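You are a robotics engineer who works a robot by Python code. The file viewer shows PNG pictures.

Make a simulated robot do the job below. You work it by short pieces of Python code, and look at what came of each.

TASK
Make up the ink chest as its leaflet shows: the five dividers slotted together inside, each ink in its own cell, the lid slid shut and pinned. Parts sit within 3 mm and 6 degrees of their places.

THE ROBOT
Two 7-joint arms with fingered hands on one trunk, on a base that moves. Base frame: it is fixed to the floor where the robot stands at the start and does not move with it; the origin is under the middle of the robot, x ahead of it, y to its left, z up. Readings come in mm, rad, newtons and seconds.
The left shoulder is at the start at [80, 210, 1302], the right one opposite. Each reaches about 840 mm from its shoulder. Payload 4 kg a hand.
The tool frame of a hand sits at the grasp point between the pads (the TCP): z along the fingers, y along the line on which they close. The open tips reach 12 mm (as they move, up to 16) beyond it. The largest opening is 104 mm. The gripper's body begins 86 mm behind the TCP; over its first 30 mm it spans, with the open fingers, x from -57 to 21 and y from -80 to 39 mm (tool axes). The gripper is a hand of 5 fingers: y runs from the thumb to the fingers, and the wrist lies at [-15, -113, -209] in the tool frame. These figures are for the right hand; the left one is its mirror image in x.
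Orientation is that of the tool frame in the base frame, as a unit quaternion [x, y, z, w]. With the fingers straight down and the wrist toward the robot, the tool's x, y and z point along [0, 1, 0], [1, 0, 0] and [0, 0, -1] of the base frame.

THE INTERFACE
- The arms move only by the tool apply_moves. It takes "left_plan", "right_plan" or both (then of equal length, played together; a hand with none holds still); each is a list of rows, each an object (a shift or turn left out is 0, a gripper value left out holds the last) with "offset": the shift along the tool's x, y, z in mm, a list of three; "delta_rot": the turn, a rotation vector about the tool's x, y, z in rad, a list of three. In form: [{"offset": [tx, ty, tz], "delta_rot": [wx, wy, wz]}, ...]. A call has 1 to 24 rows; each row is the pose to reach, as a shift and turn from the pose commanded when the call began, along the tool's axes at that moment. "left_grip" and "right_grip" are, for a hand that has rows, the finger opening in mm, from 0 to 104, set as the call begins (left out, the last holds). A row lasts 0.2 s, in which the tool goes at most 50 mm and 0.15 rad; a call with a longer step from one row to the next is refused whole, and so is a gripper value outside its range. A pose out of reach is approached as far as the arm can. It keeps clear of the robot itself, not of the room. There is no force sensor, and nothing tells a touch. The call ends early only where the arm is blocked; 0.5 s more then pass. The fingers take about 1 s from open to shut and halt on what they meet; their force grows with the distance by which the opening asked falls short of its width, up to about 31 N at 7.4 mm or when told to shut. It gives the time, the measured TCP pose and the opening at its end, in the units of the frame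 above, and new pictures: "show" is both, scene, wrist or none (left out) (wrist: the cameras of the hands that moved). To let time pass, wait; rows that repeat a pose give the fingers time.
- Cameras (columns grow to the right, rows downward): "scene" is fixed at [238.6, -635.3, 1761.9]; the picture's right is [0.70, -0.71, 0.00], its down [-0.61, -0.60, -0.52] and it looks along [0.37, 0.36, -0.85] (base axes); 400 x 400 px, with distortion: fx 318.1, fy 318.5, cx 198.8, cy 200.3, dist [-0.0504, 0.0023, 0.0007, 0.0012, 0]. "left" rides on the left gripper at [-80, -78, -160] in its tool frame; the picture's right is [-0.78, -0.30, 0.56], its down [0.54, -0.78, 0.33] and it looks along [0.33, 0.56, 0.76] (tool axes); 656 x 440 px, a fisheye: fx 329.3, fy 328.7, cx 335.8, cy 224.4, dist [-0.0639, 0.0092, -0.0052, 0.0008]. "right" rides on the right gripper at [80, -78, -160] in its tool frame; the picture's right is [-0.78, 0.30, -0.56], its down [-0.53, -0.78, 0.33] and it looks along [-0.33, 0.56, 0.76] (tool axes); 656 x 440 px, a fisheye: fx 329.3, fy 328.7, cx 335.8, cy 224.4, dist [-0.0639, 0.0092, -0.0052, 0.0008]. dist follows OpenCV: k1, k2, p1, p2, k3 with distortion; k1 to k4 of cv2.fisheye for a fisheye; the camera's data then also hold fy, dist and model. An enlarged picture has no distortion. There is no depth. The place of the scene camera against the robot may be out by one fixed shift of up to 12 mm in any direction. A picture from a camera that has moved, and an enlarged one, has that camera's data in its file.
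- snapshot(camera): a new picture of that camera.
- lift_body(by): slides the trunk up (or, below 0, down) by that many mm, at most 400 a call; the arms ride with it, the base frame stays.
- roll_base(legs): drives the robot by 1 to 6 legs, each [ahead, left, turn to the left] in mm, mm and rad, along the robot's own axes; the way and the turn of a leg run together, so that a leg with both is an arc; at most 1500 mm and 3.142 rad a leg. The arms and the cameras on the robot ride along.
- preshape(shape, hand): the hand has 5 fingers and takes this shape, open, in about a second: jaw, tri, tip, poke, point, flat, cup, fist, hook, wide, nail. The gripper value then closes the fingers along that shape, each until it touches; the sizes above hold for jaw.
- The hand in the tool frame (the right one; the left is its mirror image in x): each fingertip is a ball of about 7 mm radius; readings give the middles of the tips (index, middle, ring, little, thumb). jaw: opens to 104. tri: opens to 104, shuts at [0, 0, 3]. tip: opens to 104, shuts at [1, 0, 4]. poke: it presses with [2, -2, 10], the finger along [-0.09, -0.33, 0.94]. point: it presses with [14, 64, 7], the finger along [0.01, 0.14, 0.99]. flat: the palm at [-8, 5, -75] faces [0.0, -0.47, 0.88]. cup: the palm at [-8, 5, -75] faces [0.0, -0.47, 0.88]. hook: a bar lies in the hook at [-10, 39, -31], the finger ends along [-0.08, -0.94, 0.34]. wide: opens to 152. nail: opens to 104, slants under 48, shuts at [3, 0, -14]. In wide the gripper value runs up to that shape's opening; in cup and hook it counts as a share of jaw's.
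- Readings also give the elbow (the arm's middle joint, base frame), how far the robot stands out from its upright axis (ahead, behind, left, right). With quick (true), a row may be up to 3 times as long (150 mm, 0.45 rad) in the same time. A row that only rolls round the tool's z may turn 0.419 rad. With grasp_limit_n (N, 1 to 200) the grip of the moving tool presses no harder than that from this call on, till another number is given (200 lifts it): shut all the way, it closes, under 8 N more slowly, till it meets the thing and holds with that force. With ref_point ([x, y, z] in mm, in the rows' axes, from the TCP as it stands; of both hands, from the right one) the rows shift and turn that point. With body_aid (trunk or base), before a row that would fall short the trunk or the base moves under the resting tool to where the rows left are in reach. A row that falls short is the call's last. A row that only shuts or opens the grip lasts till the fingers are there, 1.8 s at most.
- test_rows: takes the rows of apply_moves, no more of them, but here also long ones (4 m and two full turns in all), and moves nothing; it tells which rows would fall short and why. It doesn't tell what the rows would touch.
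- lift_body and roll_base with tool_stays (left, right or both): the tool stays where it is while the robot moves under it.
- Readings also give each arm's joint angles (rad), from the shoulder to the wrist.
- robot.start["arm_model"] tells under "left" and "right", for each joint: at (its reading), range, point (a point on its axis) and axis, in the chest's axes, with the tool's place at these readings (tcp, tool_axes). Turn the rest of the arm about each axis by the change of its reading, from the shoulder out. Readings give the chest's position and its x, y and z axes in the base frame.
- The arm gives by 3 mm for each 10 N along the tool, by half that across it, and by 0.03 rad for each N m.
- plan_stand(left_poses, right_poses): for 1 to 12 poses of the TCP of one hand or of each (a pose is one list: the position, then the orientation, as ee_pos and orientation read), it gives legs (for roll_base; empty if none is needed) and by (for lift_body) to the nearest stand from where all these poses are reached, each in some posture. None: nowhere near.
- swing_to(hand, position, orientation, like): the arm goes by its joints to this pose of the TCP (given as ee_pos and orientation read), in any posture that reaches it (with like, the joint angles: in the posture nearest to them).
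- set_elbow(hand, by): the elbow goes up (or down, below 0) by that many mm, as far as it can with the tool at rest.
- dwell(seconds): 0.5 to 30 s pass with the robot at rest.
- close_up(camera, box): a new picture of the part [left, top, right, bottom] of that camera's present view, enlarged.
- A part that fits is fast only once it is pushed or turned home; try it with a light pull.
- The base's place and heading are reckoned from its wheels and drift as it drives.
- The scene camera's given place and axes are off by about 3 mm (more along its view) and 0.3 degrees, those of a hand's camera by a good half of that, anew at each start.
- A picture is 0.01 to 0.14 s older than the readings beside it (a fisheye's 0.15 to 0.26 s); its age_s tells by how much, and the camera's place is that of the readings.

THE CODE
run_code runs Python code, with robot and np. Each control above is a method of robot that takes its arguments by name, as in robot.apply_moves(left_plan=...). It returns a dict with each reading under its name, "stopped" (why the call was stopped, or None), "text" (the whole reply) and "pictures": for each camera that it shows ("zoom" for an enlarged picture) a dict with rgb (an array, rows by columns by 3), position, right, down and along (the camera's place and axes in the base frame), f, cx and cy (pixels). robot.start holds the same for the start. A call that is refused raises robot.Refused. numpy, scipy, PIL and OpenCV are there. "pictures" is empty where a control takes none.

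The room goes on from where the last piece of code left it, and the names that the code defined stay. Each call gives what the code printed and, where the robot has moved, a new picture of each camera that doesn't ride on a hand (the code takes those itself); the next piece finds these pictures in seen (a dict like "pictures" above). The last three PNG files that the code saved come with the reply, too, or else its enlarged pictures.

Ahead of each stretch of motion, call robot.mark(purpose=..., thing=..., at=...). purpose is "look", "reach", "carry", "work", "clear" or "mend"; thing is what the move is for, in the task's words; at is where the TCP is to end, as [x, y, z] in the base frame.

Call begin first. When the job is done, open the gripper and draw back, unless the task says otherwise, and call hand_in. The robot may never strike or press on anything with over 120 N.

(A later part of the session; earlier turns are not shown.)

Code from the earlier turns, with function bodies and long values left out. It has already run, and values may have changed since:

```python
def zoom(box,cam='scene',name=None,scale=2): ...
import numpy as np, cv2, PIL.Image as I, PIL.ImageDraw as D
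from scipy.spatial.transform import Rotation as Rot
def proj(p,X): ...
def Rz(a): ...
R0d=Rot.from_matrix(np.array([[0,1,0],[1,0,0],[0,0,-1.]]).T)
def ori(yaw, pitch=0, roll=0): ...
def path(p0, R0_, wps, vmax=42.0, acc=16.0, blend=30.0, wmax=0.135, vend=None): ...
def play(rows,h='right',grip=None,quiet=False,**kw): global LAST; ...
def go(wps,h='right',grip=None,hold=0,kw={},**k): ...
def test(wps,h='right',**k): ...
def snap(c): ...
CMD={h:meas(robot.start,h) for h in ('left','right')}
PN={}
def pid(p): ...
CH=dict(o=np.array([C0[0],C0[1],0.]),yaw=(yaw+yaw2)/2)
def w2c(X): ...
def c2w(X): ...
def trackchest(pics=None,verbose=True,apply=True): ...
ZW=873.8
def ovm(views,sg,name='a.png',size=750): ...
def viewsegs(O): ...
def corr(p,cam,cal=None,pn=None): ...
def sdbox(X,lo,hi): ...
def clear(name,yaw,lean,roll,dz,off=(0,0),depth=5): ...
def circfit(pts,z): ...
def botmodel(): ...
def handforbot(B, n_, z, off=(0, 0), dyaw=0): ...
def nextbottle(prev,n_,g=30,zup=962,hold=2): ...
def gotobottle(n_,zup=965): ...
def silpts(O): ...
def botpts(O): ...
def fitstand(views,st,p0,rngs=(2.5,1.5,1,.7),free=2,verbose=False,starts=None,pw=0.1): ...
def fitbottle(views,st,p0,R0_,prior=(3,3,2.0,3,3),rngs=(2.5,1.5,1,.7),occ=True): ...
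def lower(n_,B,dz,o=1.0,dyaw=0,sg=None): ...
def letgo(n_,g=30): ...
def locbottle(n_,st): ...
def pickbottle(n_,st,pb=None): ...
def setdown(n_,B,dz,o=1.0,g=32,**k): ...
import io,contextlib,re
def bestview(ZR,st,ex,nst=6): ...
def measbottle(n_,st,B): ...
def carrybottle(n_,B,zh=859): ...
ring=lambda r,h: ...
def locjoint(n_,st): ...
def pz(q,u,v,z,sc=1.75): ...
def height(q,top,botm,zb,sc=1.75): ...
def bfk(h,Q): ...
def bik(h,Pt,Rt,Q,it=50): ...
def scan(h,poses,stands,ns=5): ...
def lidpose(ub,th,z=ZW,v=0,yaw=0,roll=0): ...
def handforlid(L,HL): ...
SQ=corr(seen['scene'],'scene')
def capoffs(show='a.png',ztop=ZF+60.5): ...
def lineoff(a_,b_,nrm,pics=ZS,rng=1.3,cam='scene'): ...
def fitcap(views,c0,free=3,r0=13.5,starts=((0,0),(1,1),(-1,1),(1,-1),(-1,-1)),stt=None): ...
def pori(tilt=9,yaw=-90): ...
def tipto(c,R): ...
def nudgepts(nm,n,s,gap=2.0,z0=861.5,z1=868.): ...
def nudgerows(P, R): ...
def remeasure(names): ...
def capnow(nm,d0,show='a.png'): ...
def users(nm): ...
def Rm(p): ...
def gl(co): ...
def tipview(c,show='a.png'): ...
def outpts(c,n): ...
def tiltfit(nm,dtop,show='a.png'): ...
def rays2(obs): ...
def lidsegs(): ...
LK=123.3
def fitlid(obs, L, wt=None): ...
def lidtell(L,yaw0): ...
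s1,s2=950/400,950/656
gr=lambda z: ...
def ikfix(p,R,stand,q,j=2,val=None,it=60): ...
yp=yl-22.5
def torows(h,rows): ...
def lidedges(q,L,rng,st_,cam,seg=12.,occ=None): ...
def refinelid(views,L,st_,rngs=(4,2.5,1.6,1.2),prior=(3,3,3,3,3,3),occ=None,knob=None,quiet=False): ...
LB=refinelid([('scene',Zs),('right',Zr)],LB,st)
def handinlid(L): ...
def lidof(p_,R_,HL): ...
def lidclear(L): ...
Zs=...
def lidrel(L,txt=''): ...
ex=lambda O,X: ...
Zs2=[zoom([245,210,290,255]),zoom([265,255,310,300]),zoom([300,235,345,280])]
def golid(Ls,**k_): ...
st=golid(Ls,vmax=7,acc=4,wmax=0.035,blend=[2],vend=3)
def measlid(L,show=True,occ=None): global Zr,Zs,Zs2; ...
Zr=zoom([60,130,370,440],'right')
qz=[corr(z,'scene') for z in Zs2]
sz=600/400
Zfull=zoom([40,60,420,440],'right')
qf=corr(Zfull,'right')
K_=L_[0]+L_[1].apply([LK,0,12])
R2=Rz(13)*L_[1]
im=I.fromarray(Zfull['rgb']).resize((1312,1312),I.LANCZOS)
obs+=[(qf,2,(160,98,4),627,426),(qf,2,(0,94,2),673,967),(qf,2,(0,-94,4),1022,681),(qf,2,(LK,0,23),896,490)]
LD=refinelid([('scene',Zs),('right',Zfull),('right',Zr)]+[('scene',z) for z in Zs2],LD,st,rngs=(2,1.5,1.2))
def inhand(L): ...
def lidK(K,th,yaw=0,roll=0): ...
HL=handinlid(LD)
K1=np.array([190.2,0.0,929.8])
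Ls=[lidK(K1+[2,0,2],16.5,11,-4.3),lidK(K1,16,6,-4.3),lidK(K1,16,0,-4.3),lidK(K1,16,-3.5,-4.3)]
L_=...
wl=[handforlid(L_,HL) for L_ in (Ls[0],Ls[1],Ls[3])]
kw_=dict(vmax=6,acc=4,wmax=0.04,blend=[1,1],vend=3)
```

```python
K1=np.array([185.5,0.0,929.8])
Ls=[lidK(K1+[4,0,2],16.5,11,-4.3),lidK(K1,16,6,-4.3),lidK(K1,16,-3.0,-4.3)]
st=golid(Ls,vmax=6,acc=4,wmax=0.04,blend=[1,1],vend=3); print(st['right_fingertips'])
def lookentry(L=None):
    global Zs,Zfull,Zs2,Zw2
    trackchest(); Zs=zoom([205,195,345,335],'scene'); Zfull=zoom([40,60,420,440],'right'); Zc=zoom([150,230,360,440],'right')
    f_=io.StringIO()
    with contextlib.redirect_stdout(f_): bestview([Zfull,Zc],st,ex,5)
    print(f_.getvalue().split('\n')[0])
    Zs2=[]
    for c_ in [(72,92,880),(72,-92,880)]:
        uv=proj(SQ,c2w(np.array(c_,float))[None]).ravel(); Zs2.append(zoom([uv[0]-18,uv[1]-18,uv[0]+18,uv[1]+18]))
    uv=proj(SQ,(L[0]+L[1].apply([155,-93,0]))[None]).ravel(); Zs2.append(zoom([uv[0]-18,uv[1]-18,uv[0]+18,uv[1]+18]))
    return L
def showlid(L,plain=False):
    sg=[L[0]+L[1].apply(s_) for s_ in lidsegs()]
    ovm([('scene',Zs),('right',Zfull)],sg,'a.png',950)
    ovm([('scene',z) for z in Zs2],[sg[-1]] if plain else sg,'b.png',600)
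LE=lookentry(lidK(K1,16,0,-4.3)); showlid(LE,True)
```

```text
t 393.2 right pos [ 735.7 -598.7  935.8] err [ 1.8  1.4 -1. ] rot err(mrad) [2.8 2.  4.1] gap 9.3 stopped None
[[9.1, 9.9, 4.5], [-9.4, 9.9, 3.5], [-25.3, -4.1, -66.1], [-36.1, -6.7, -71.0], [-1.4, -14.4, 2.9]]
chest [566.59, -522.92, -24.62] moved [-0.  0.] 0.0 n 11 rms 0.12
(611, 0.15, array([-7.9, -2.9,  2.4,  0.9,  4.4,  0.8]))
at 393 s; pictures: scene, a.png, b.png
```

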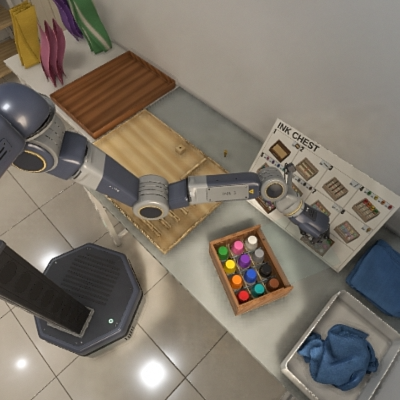

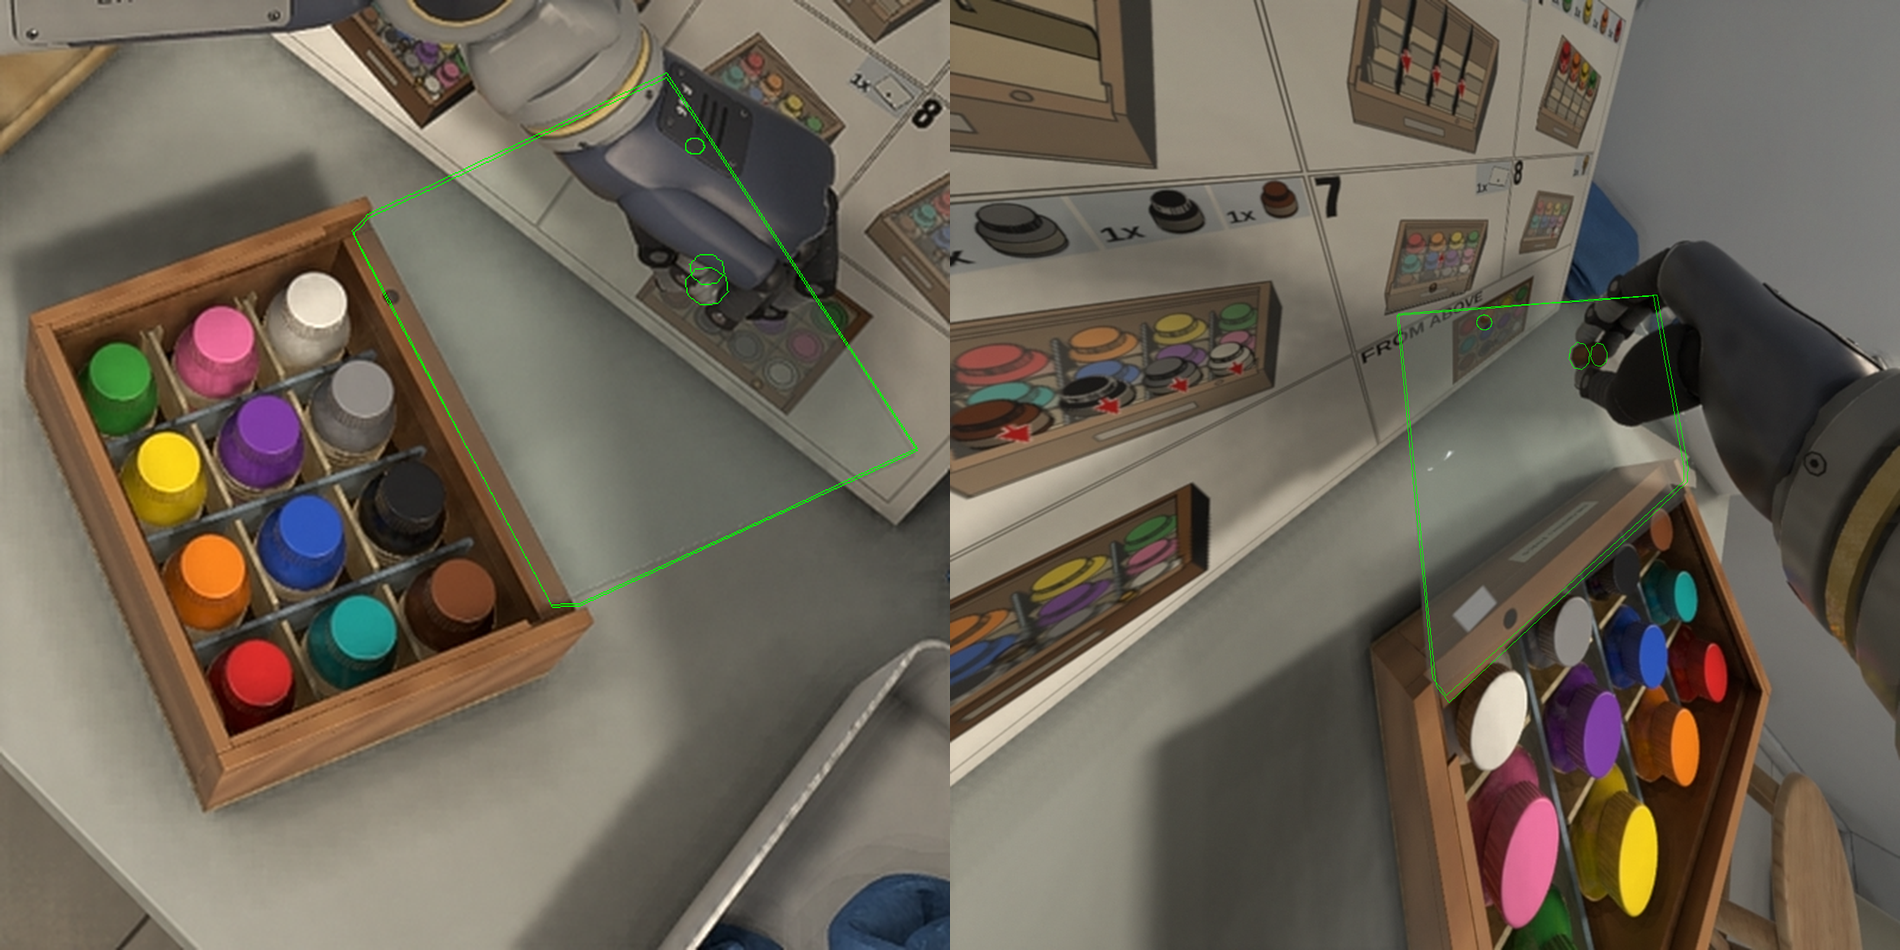

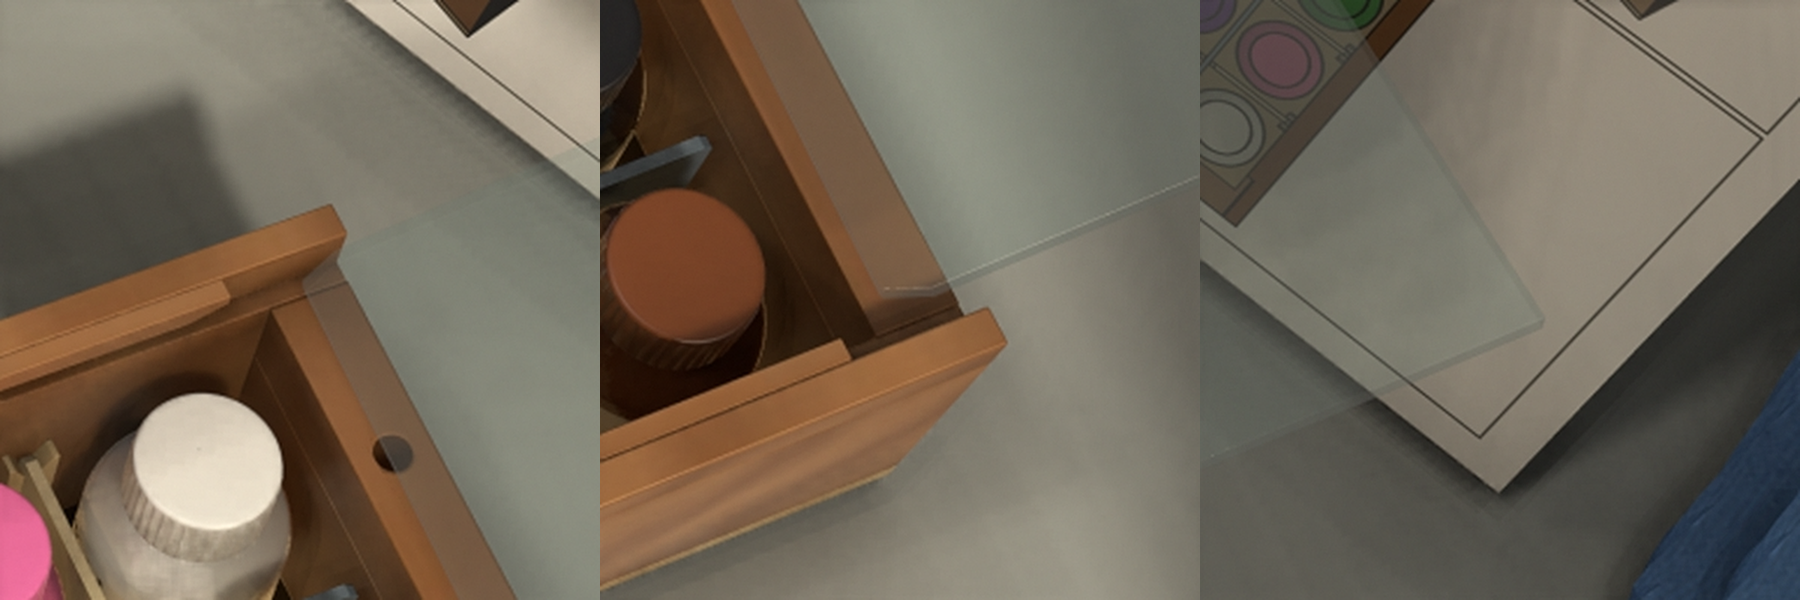

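```python
qz=[corr(z,'scene') for z in Zs2]; qf=corr(Zfull,'right')
obs=[(qz[0],sz,(0,94,2),303,284),(qz[1],sz,(0,-94,4),284,288),(qz[1],sz,(10,-98,4),336,288),(qz[2],sz,(160,-98,4),344,320),(qf,s2,(160,98,4),447,315),(qf,s2,(0,94,2),497,703),(qf,s2,(0,-94,4),739,483),(qf,s2,(LK,0,23),651,355)]
LE=fitlid(obs,LE); lidrel(LE)
Zw2=[zoom([215,330,325,440],'right'),zoom([300,250,410,360],'right')]
LE=refinelid([('right',Zfull)]+[('scene',z) for z in Zs2]+[('right',z) for z in Zw2],LE,st,rngs=(1.6,1.2,1.0),prior=(2,2,2,2,2,2)); lidrel(LE)
sg=[LE[0]+LE[1].apply(s_) for s_ in lidsegs()]
ovm([('right',z) for z in Zw2],sg,'a.png',900); ovm([('scene',z) for z in Zs2],sg,'b.png',600); print(np.round(lidclear(LE),1), w2c(CMD['right'][0]))
```

```text
res mm [1.6 1.3 3.7 0.5 1.2 0.9 2.2 1.9]
 back edge [ 69.3   0.4 885.8] yaw -0.79 tilt 14.65 roll -4.20 corners [[72.3, 94.1, 879.1], [66.2, -93.3, 892.4]] knob [185.5  -0.3 928.5] leaflet 16
lid fit [-0.7 -0.   1.4 -0.9  0.1 -1.1] [(28, 0.26), (7, 0.04), (9, 0.1), (9, 0.23)]
 back edge [ 68.9   1.7 886.5] yaw -1.68 tilt 14.97 roll -5.09 corners [[73.8, 95.2, 878.5], [64.0, -91.9, 894.6]] knob [184.9  -0.7 929.9] leaflet 15
[ 15.5 348.1  -0.7] [184.2  -0.4 936.8]
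at 393 s; pictures: a.png, b.png
```

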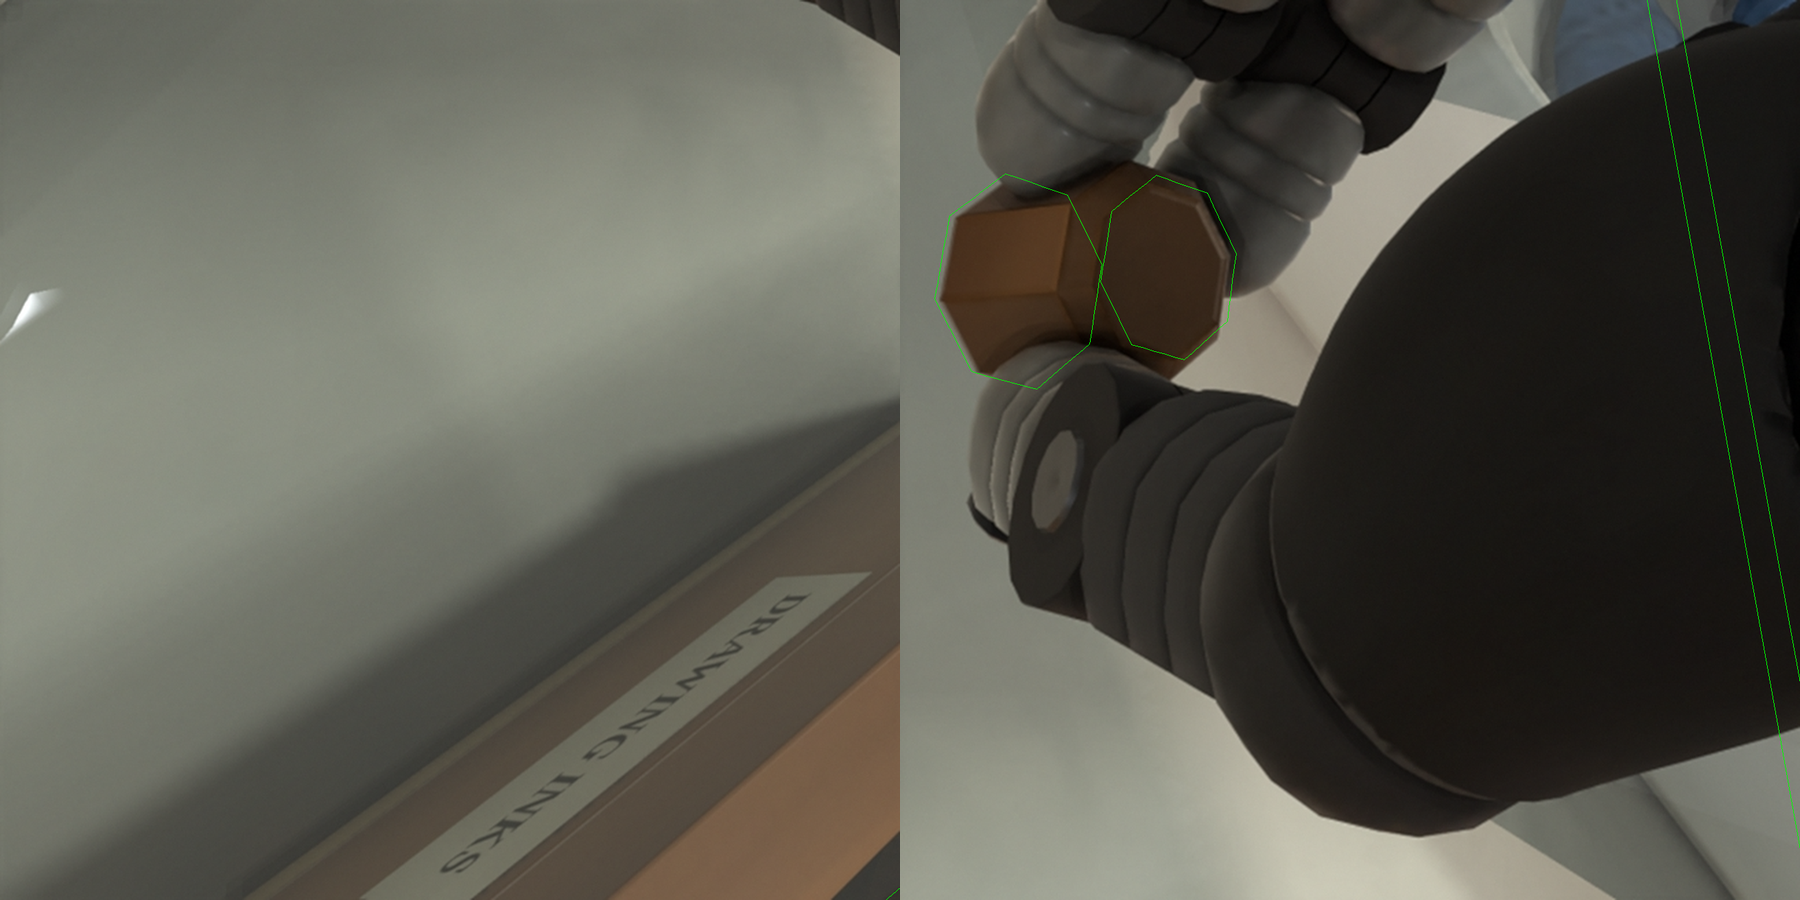

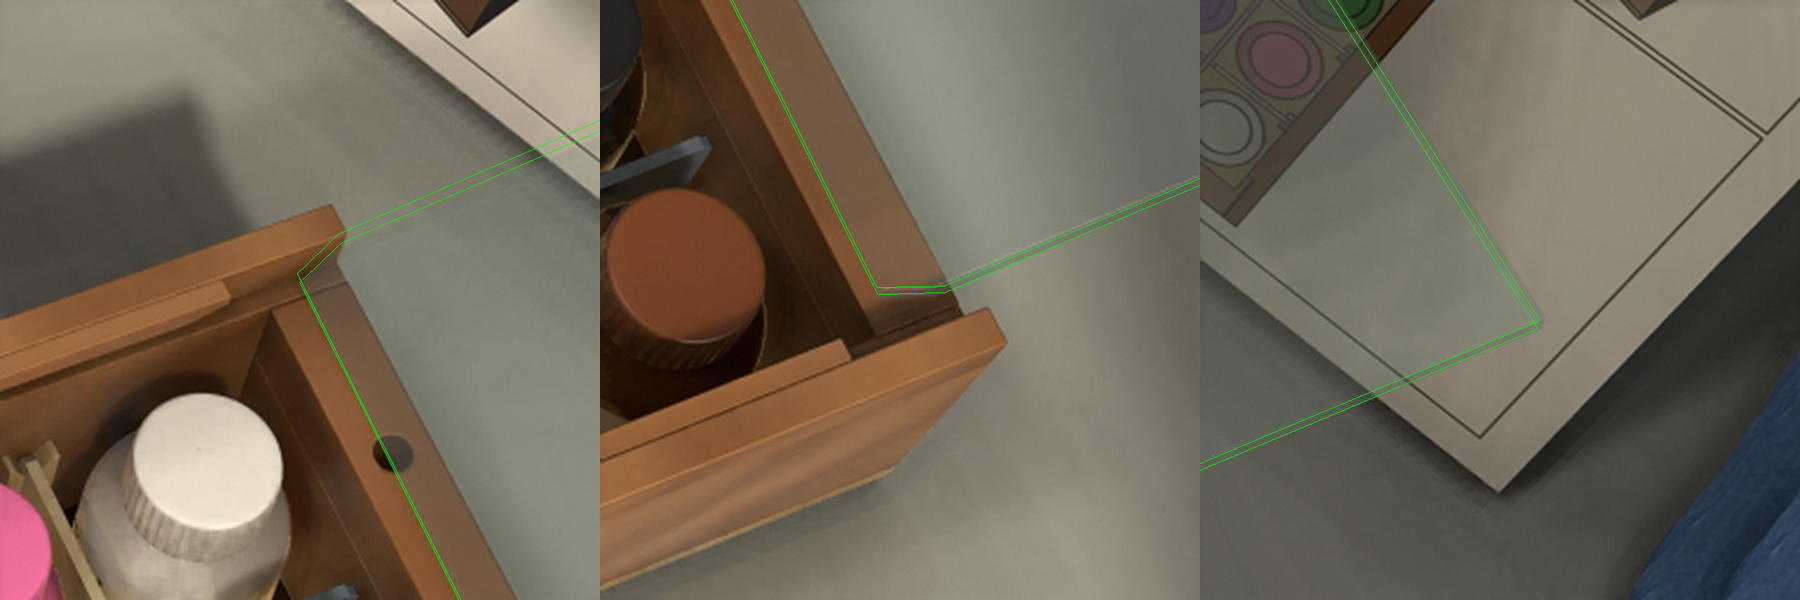

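```python
LE=(c2w(np.array([69.1,1.0,886.2])),lidpose(0,14.9,yaw=-1.3,roll=-4.7)[1]); HL=handinlid(LE)
Ls=[lidpose(70.5,14,879,v=0.8,yaw=-1.0,roll=-0.8),lidpose(70.5,13.5,872,v=0.6,yaw=-0.8,roll=0.2)]; print([np.round(lidclear(L_)) for L_ in Ls])
st=golid(Ls,vmax=6,acc=4,wmax=0.03,blend=[1],vend=3); print(st['right_fingertips'])
LF=lookentry(lidpose(70.5,12.7,ZW)); showlid(LF,True)
```

```text
[array([ 14., 348.,  -0.]), array([ 11., 347.,  -2.])]
t 394.5 right pos [ 737.7 -600.7  919.3] err [ 1.9  1.4 -0.5] rot err(mrad) [ 4.9  1.8 -0.4] gap 9.4 stopped None
[[9.1, 9.9, 4.5], [-9.0, 10.1, 4.5], [-25.3, -4.1, -66.1], [-36.1, -6.7, -71.0], [1.0, -14.4, 2.6]]
chest [566.58, -522.92, -24.63] moved [-0. -0.] -0.01 n 12 rms 0.12
(574, 0.18, array([-13. ,  -7.4,  -4.4,   0.1,   3.1,  -2. ]))
at 395 s; pictures: scene, a.png, b.png
```

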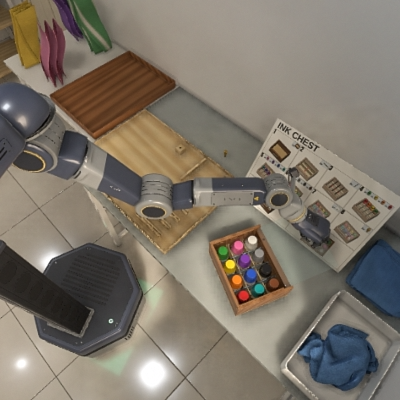

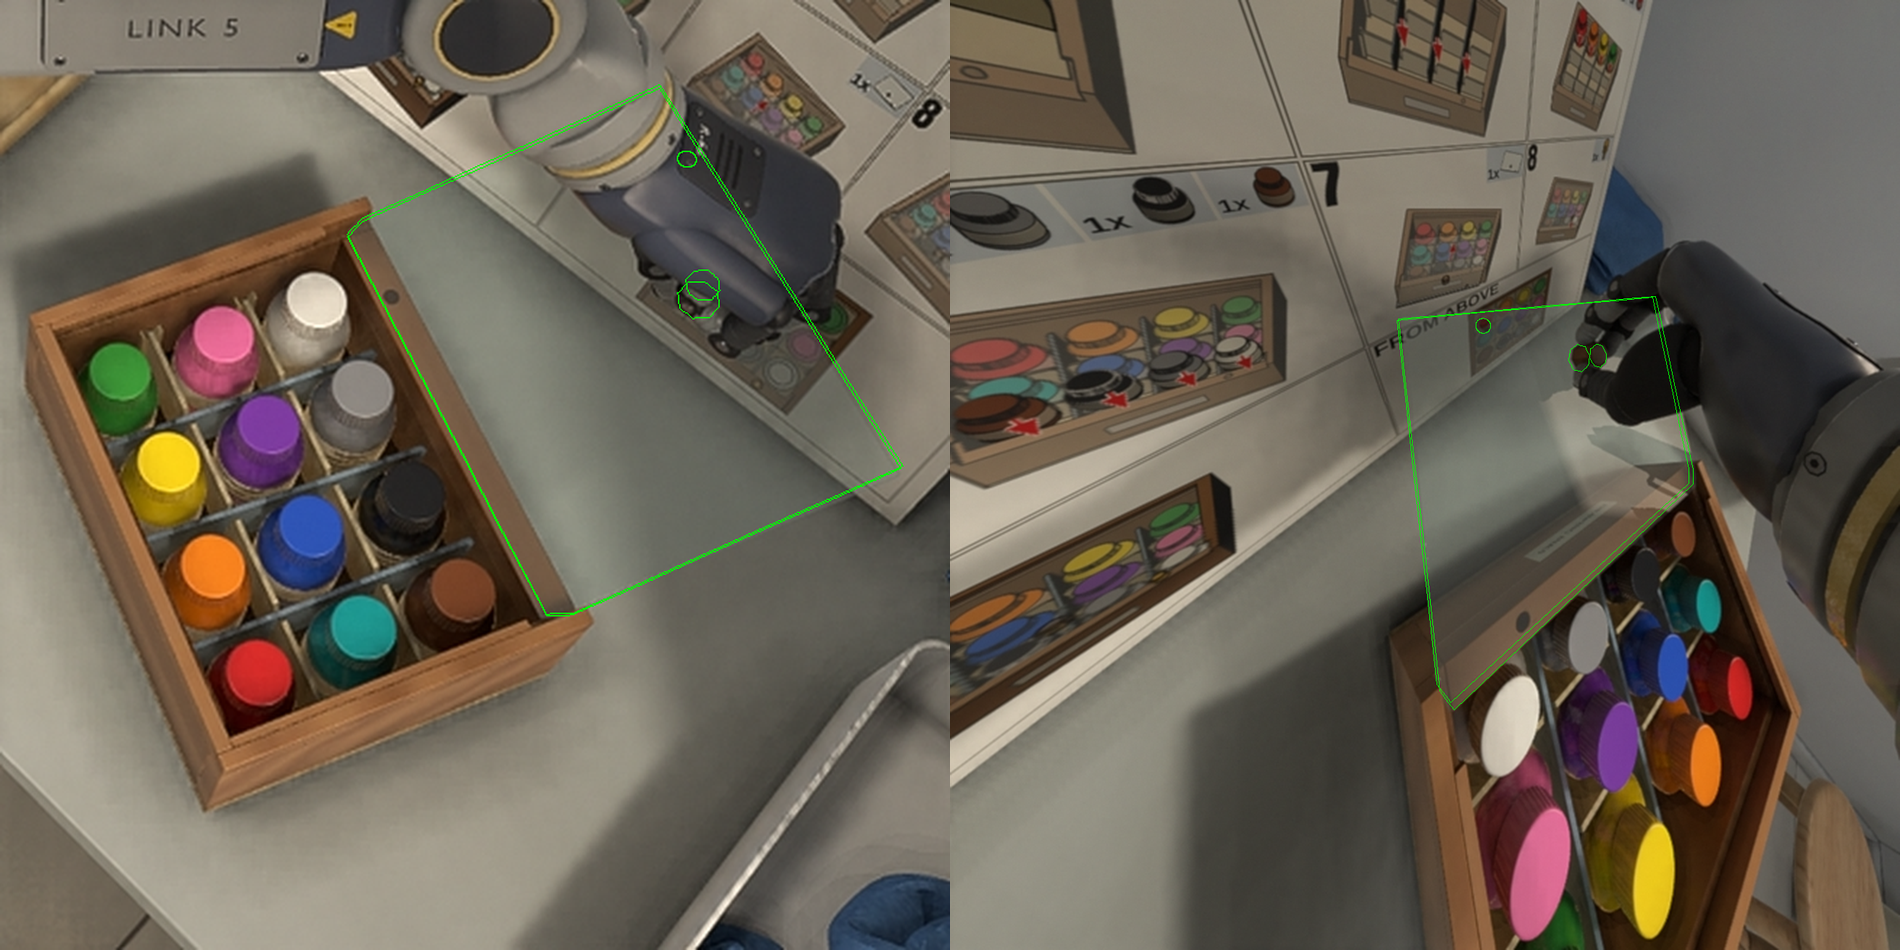

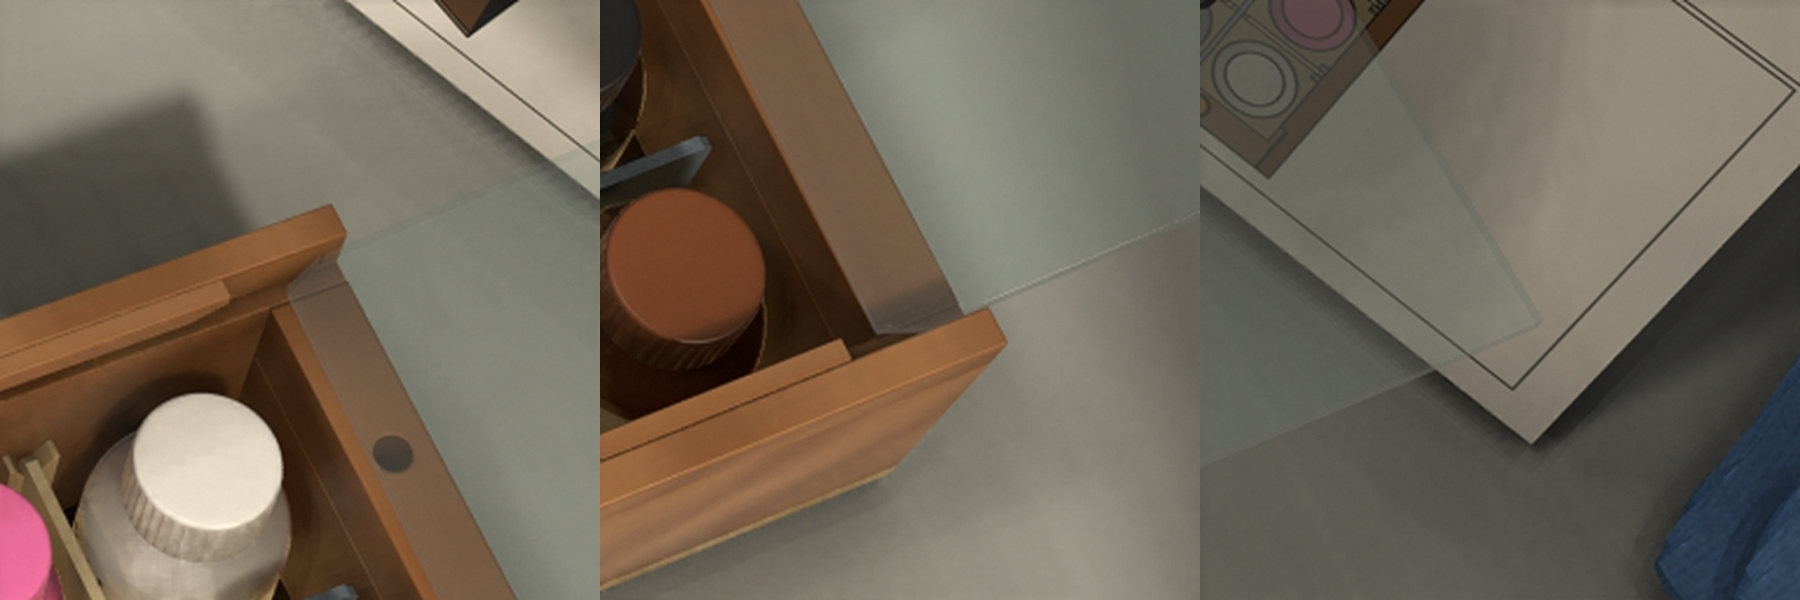

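```python
robot.mark(purpose='work',thing='lid',at=handforlid(lidpose(-77,1,872),HL)[0].tolist())
Ls=[lidpose(58,10,872,v=0.3,yaw=-0.3),lidpose(45,6.5,872,v=0.2),lidpose(25,2.5,872,v=0.2)]; print([np.round(lidclear(L_)) for L_ in Ls])
wl=[handforlid(L_,HL) for L_ in Ls]; kw_=dict(vmax=8,acc=4,wmax=0.04,blend=[3,3],vend=4)
t=test(wl+[handforlid(lidpose(-77,1,872),HL)]).split('\n')[0]; print(t)
if 'every row' in t:
    st=go(wl,**kw_); print(st['right_fingertips'])
    def lookslide(L):
        global Zs,Zfull,Zs2
        trackchest(); Zs=zoom([205,205,335,335],'scene'); Zfull=zoom([40,60,420,440],'right')
        f_=io.StringIO()
        with contextlib.redirect_stdout(f_): bestview([Zfull,zoom([150,230,360,440],'right')],st,ex,4)
        ub=w2c(L[0])[0]; Zs2=[]
        for c_ in [(ub+12,88,878),(ub+12,-88,878),(min(ub+155,200),-93,878)]:
            uv=proj(SQ,c2w(np.array(c_,float))[None]).ravel(); Zs2.append(zoom([uv[0]-16,uv[1]-16,uv[0]+16,uv[1]+16]))
        showlid(L,True)
    lookslide(lidpose(25,1.7))
```

```text
[array([ 15., 348.,  -0.]), array([ 19., 347.,  -4.]), array([ 29., 347.,  -4.])]
every row is in reach
t 396.2 right pos [ 702.7 -584.   896.6] err [ 1.4  0.9 -0.1] rot err(mrad) [ 5.6 -1.1  2.8] gap 8.7 stopped None
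[[9.1, 9.9, 4.5], [-9.7, 11.5, 4.5], [-25.3, -4.1, -66.1], [-36.1, -6.7, -71.0], [1.0, -14.4, 2.6]]
chest [566.6, -522.92, -24.63] moved [0. 0.] 0.0 n 11 rms 0.13
at 396 s; pictures: scene, a.png, b.png
```

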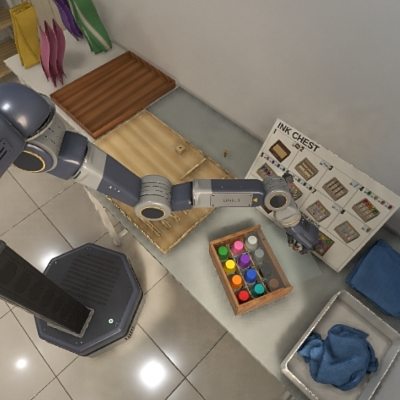

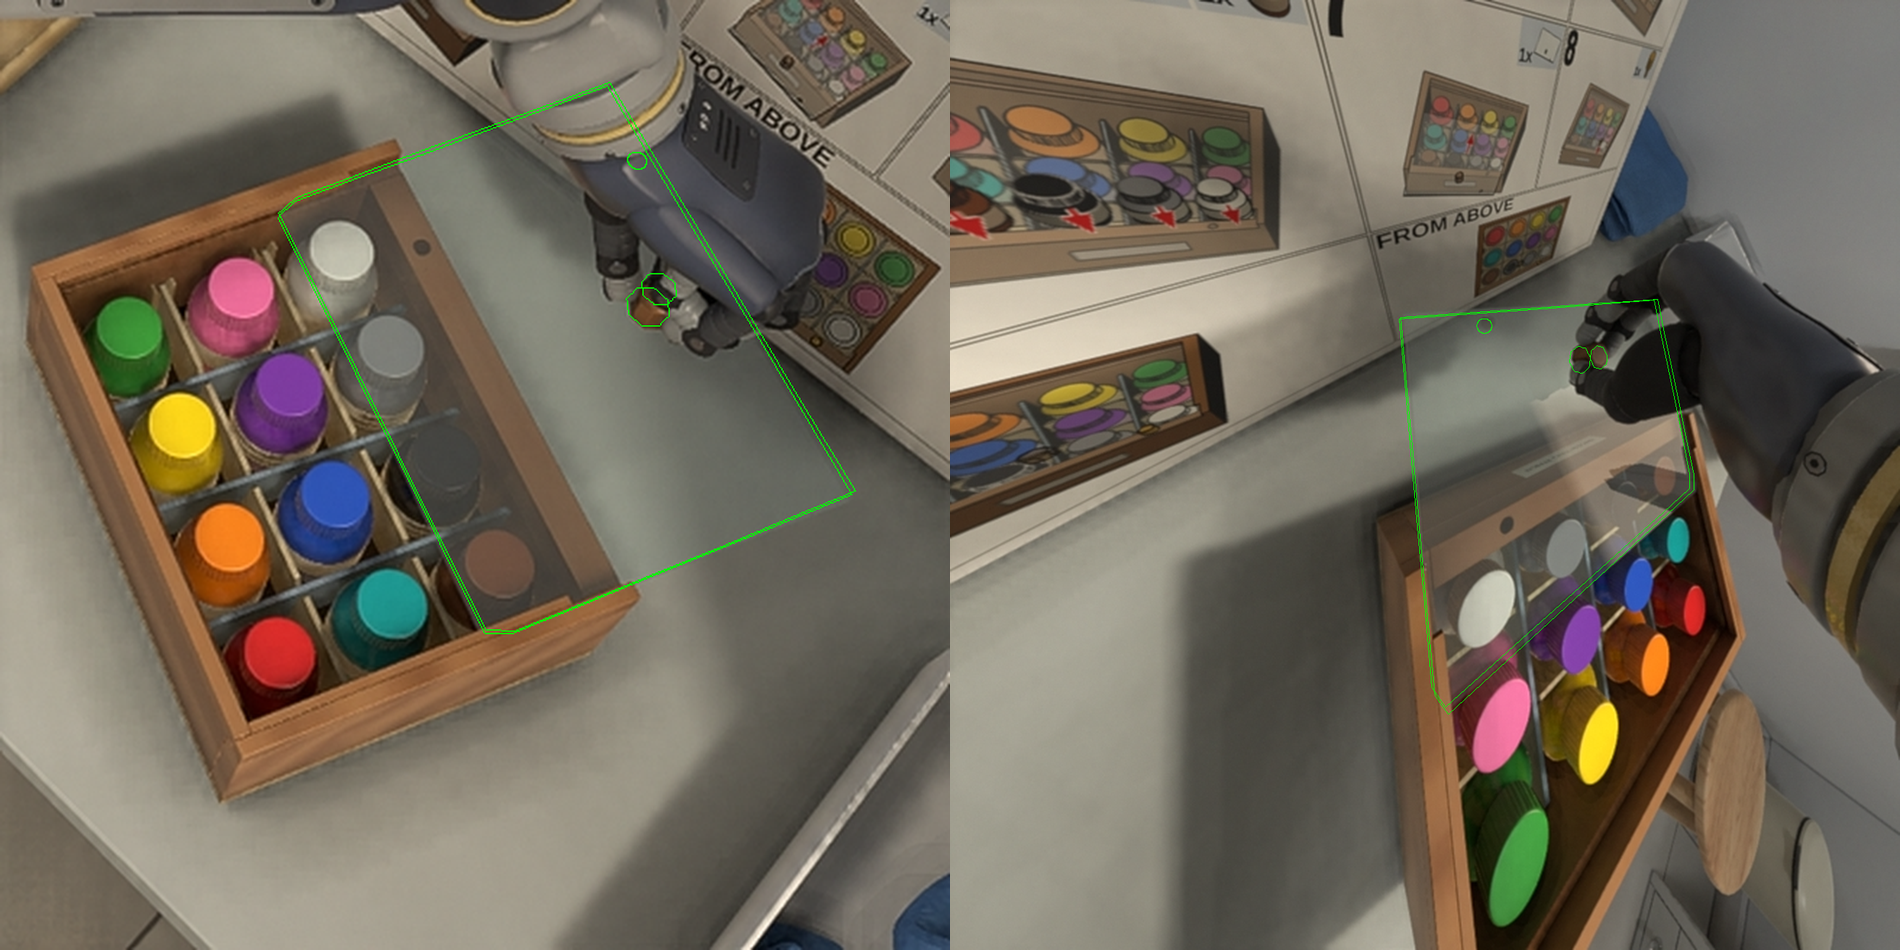

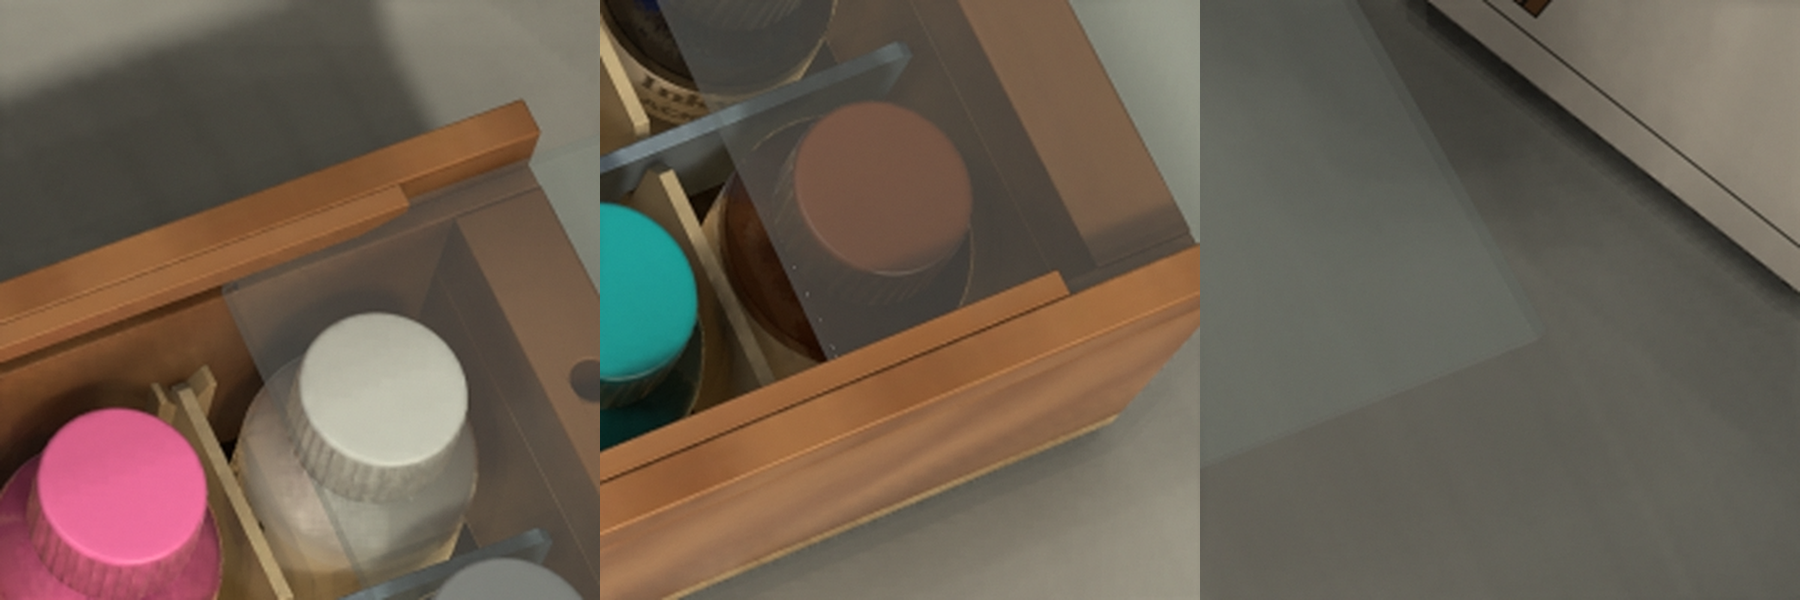

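```python
Ls=[lidpose(5,1.3,872,v=0.2),lidpose(-73,1.0,872,v=0.2)]
st=go([handforlid(L_,HL) for L_ in Ls],vmax=14,acc=5,wmax=0.04,blend=[5],vend=3); print(st['right_fingertips'])
lookslide(lidpose(-73,0))
uv=proj(SQ,c2w(np.array([76,60,876.]))[None]).ravel(); Zh=[zoom([uv[0]-12,uv[1]-12,uv[0]+12,uv[1]+12])]
uv=proj(corr(snap('right'),'right'),c2w(np.array([76,60,876.]))[None]).ravel(); Zh.append(zoom([uv[0]-30,uv[1]-30,uv[0]+30,uv[1]+30],'right'))
im=I.new('RGB',(1400,700))
for i_,z in enumerate(Zh): im.paste(I.fromarray(z['rgb']).resize((700,700),I.LANCZOS),(700*i_,0))
im.save('h.png')
```

```text
t 398.5 right pos [ 613.7 -543.1  892.7] err [ 0.9  1.2 -0.8] rot err(mrad) [ 6.1 -1.7  5.6] gap 9.4 stopped None
[[8.8, 9.4, 2.7], [-9.7, 11.5, 4.5], [-25.3, -4.1, -66.1], [-36.1, -6.7, -71.0], [1.4, -13.9, 3.3]]
chest [566.56, -522.91, -24.61] moved [-0. -0.] 0.02 n 7 rms 0.08
at 399 s; pictures: scene, a.png, b.png, h.png
```

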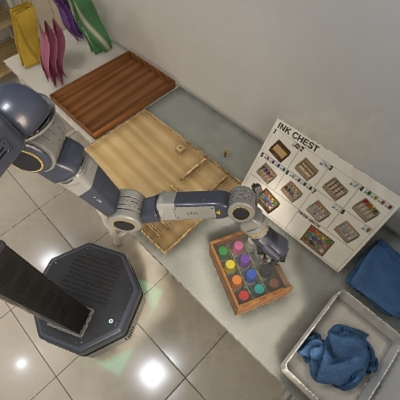

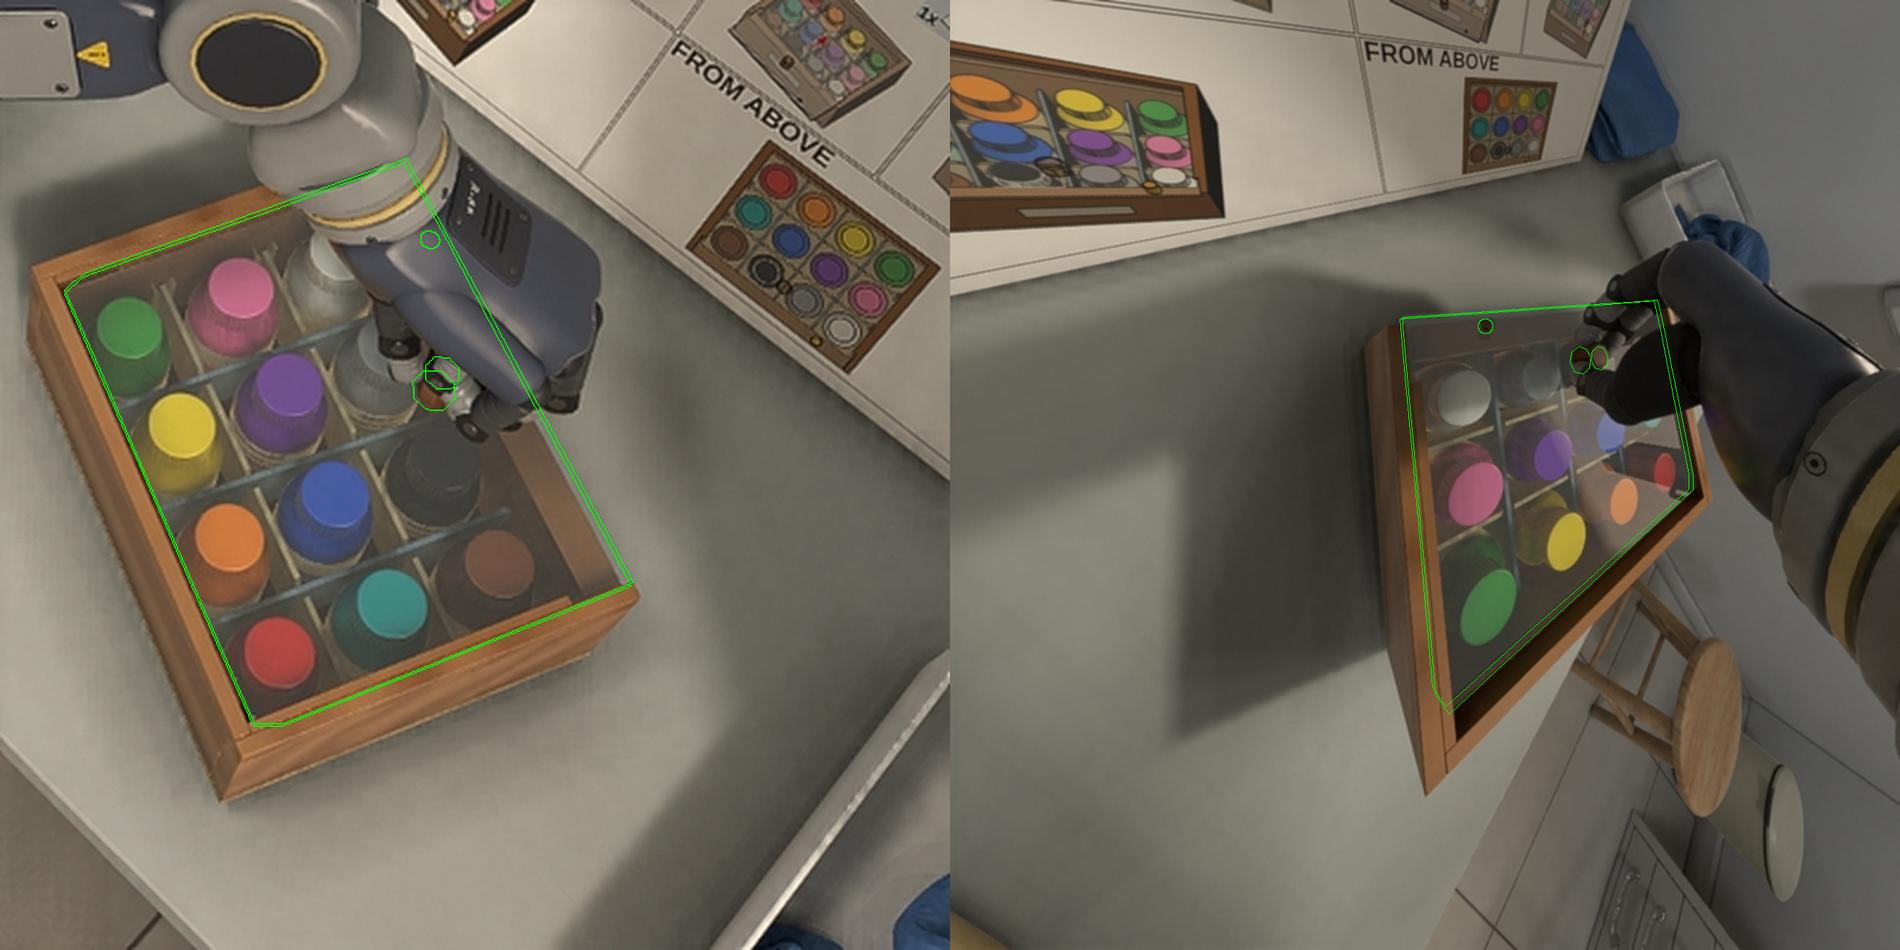

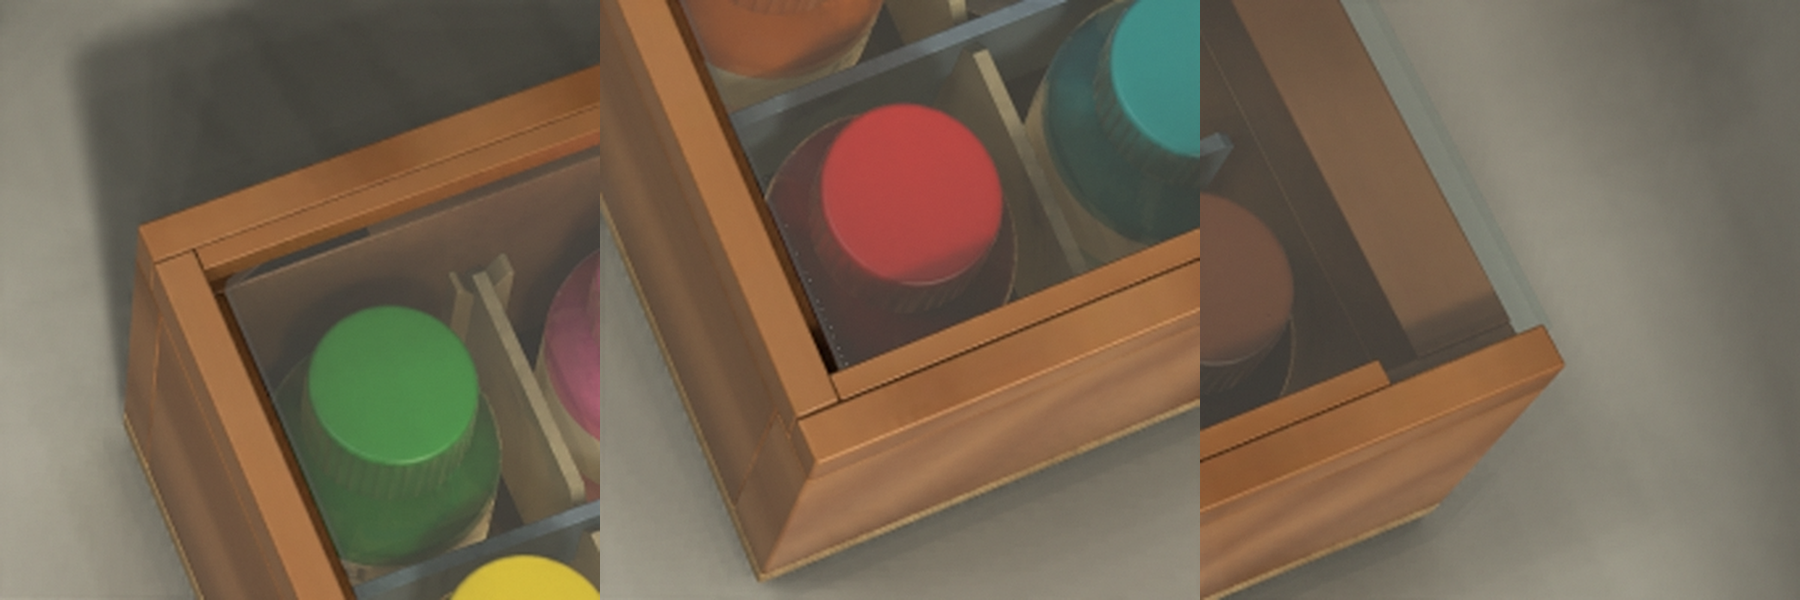

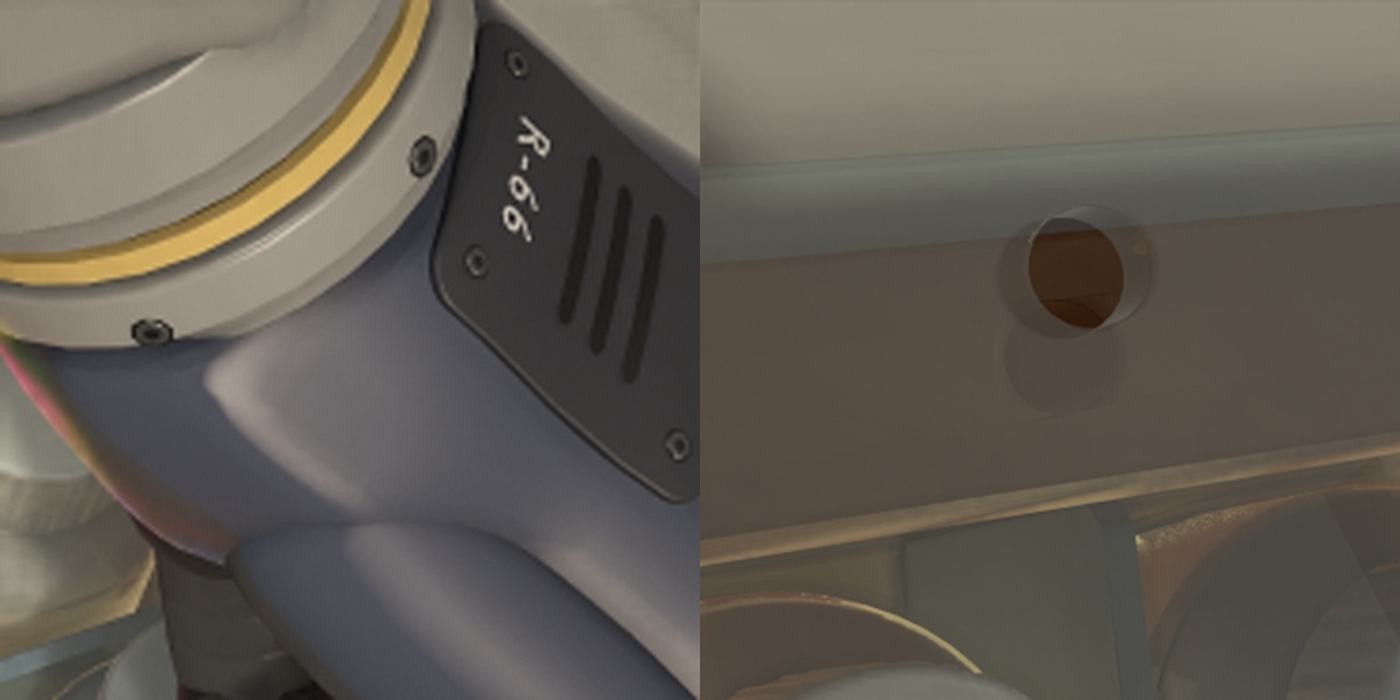

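```python
st=play([handforlid(lidpose(u_,1.0,872,v=0.2),HL) for u_ in (-75.5,-77.5,-78.5)]); print(st['right_fingertips']); trackchest()
def holeview(name='h.png'):
    uv=proj(corr(snap('right'),'right'),c2w(np.array([76,60,876.]))[None]).ravel(); z=zoom([uv[0]-28,uv[1]-28,uv[0]+28,uv[1]+28],'right')
    uv=proj(SQ,c2w(np.array([76,-90,876.]))[None]).ravel(); z2=zoom([uv[0]-14,uv[1]-14,uv[0]+14,uv[1]+14])
    im=I.new('RGB',(1400,700))
    for i_,z_ in enumerate([z,z2]): im.paste(I.fromarray(z_['rgb']).resize((700,700),I.LANCZOS),(700*i_,0))
    im.save(name)
holeview()
```

```text
t 399.4 right pos [ 611.1 -540.4  892.6] err [ 3.3  1.6 -0.9] rot err(mrad) [ 3.5 -0.2  3.5] gap 9.2 stopped None
[[8.4, 8.3, 3.9], [-9.7, 11.5, 4.5], [-25.3, -4.1, -66.1], [-36.1, -6.7, -71.0], [1.4, -13.9, 3.3]]
chest [566.55, -522.91, -24.6] moved [-0.  0.] 0.01 n 7 rms 0.10
at 399 s; pictures: scene, h.png
```

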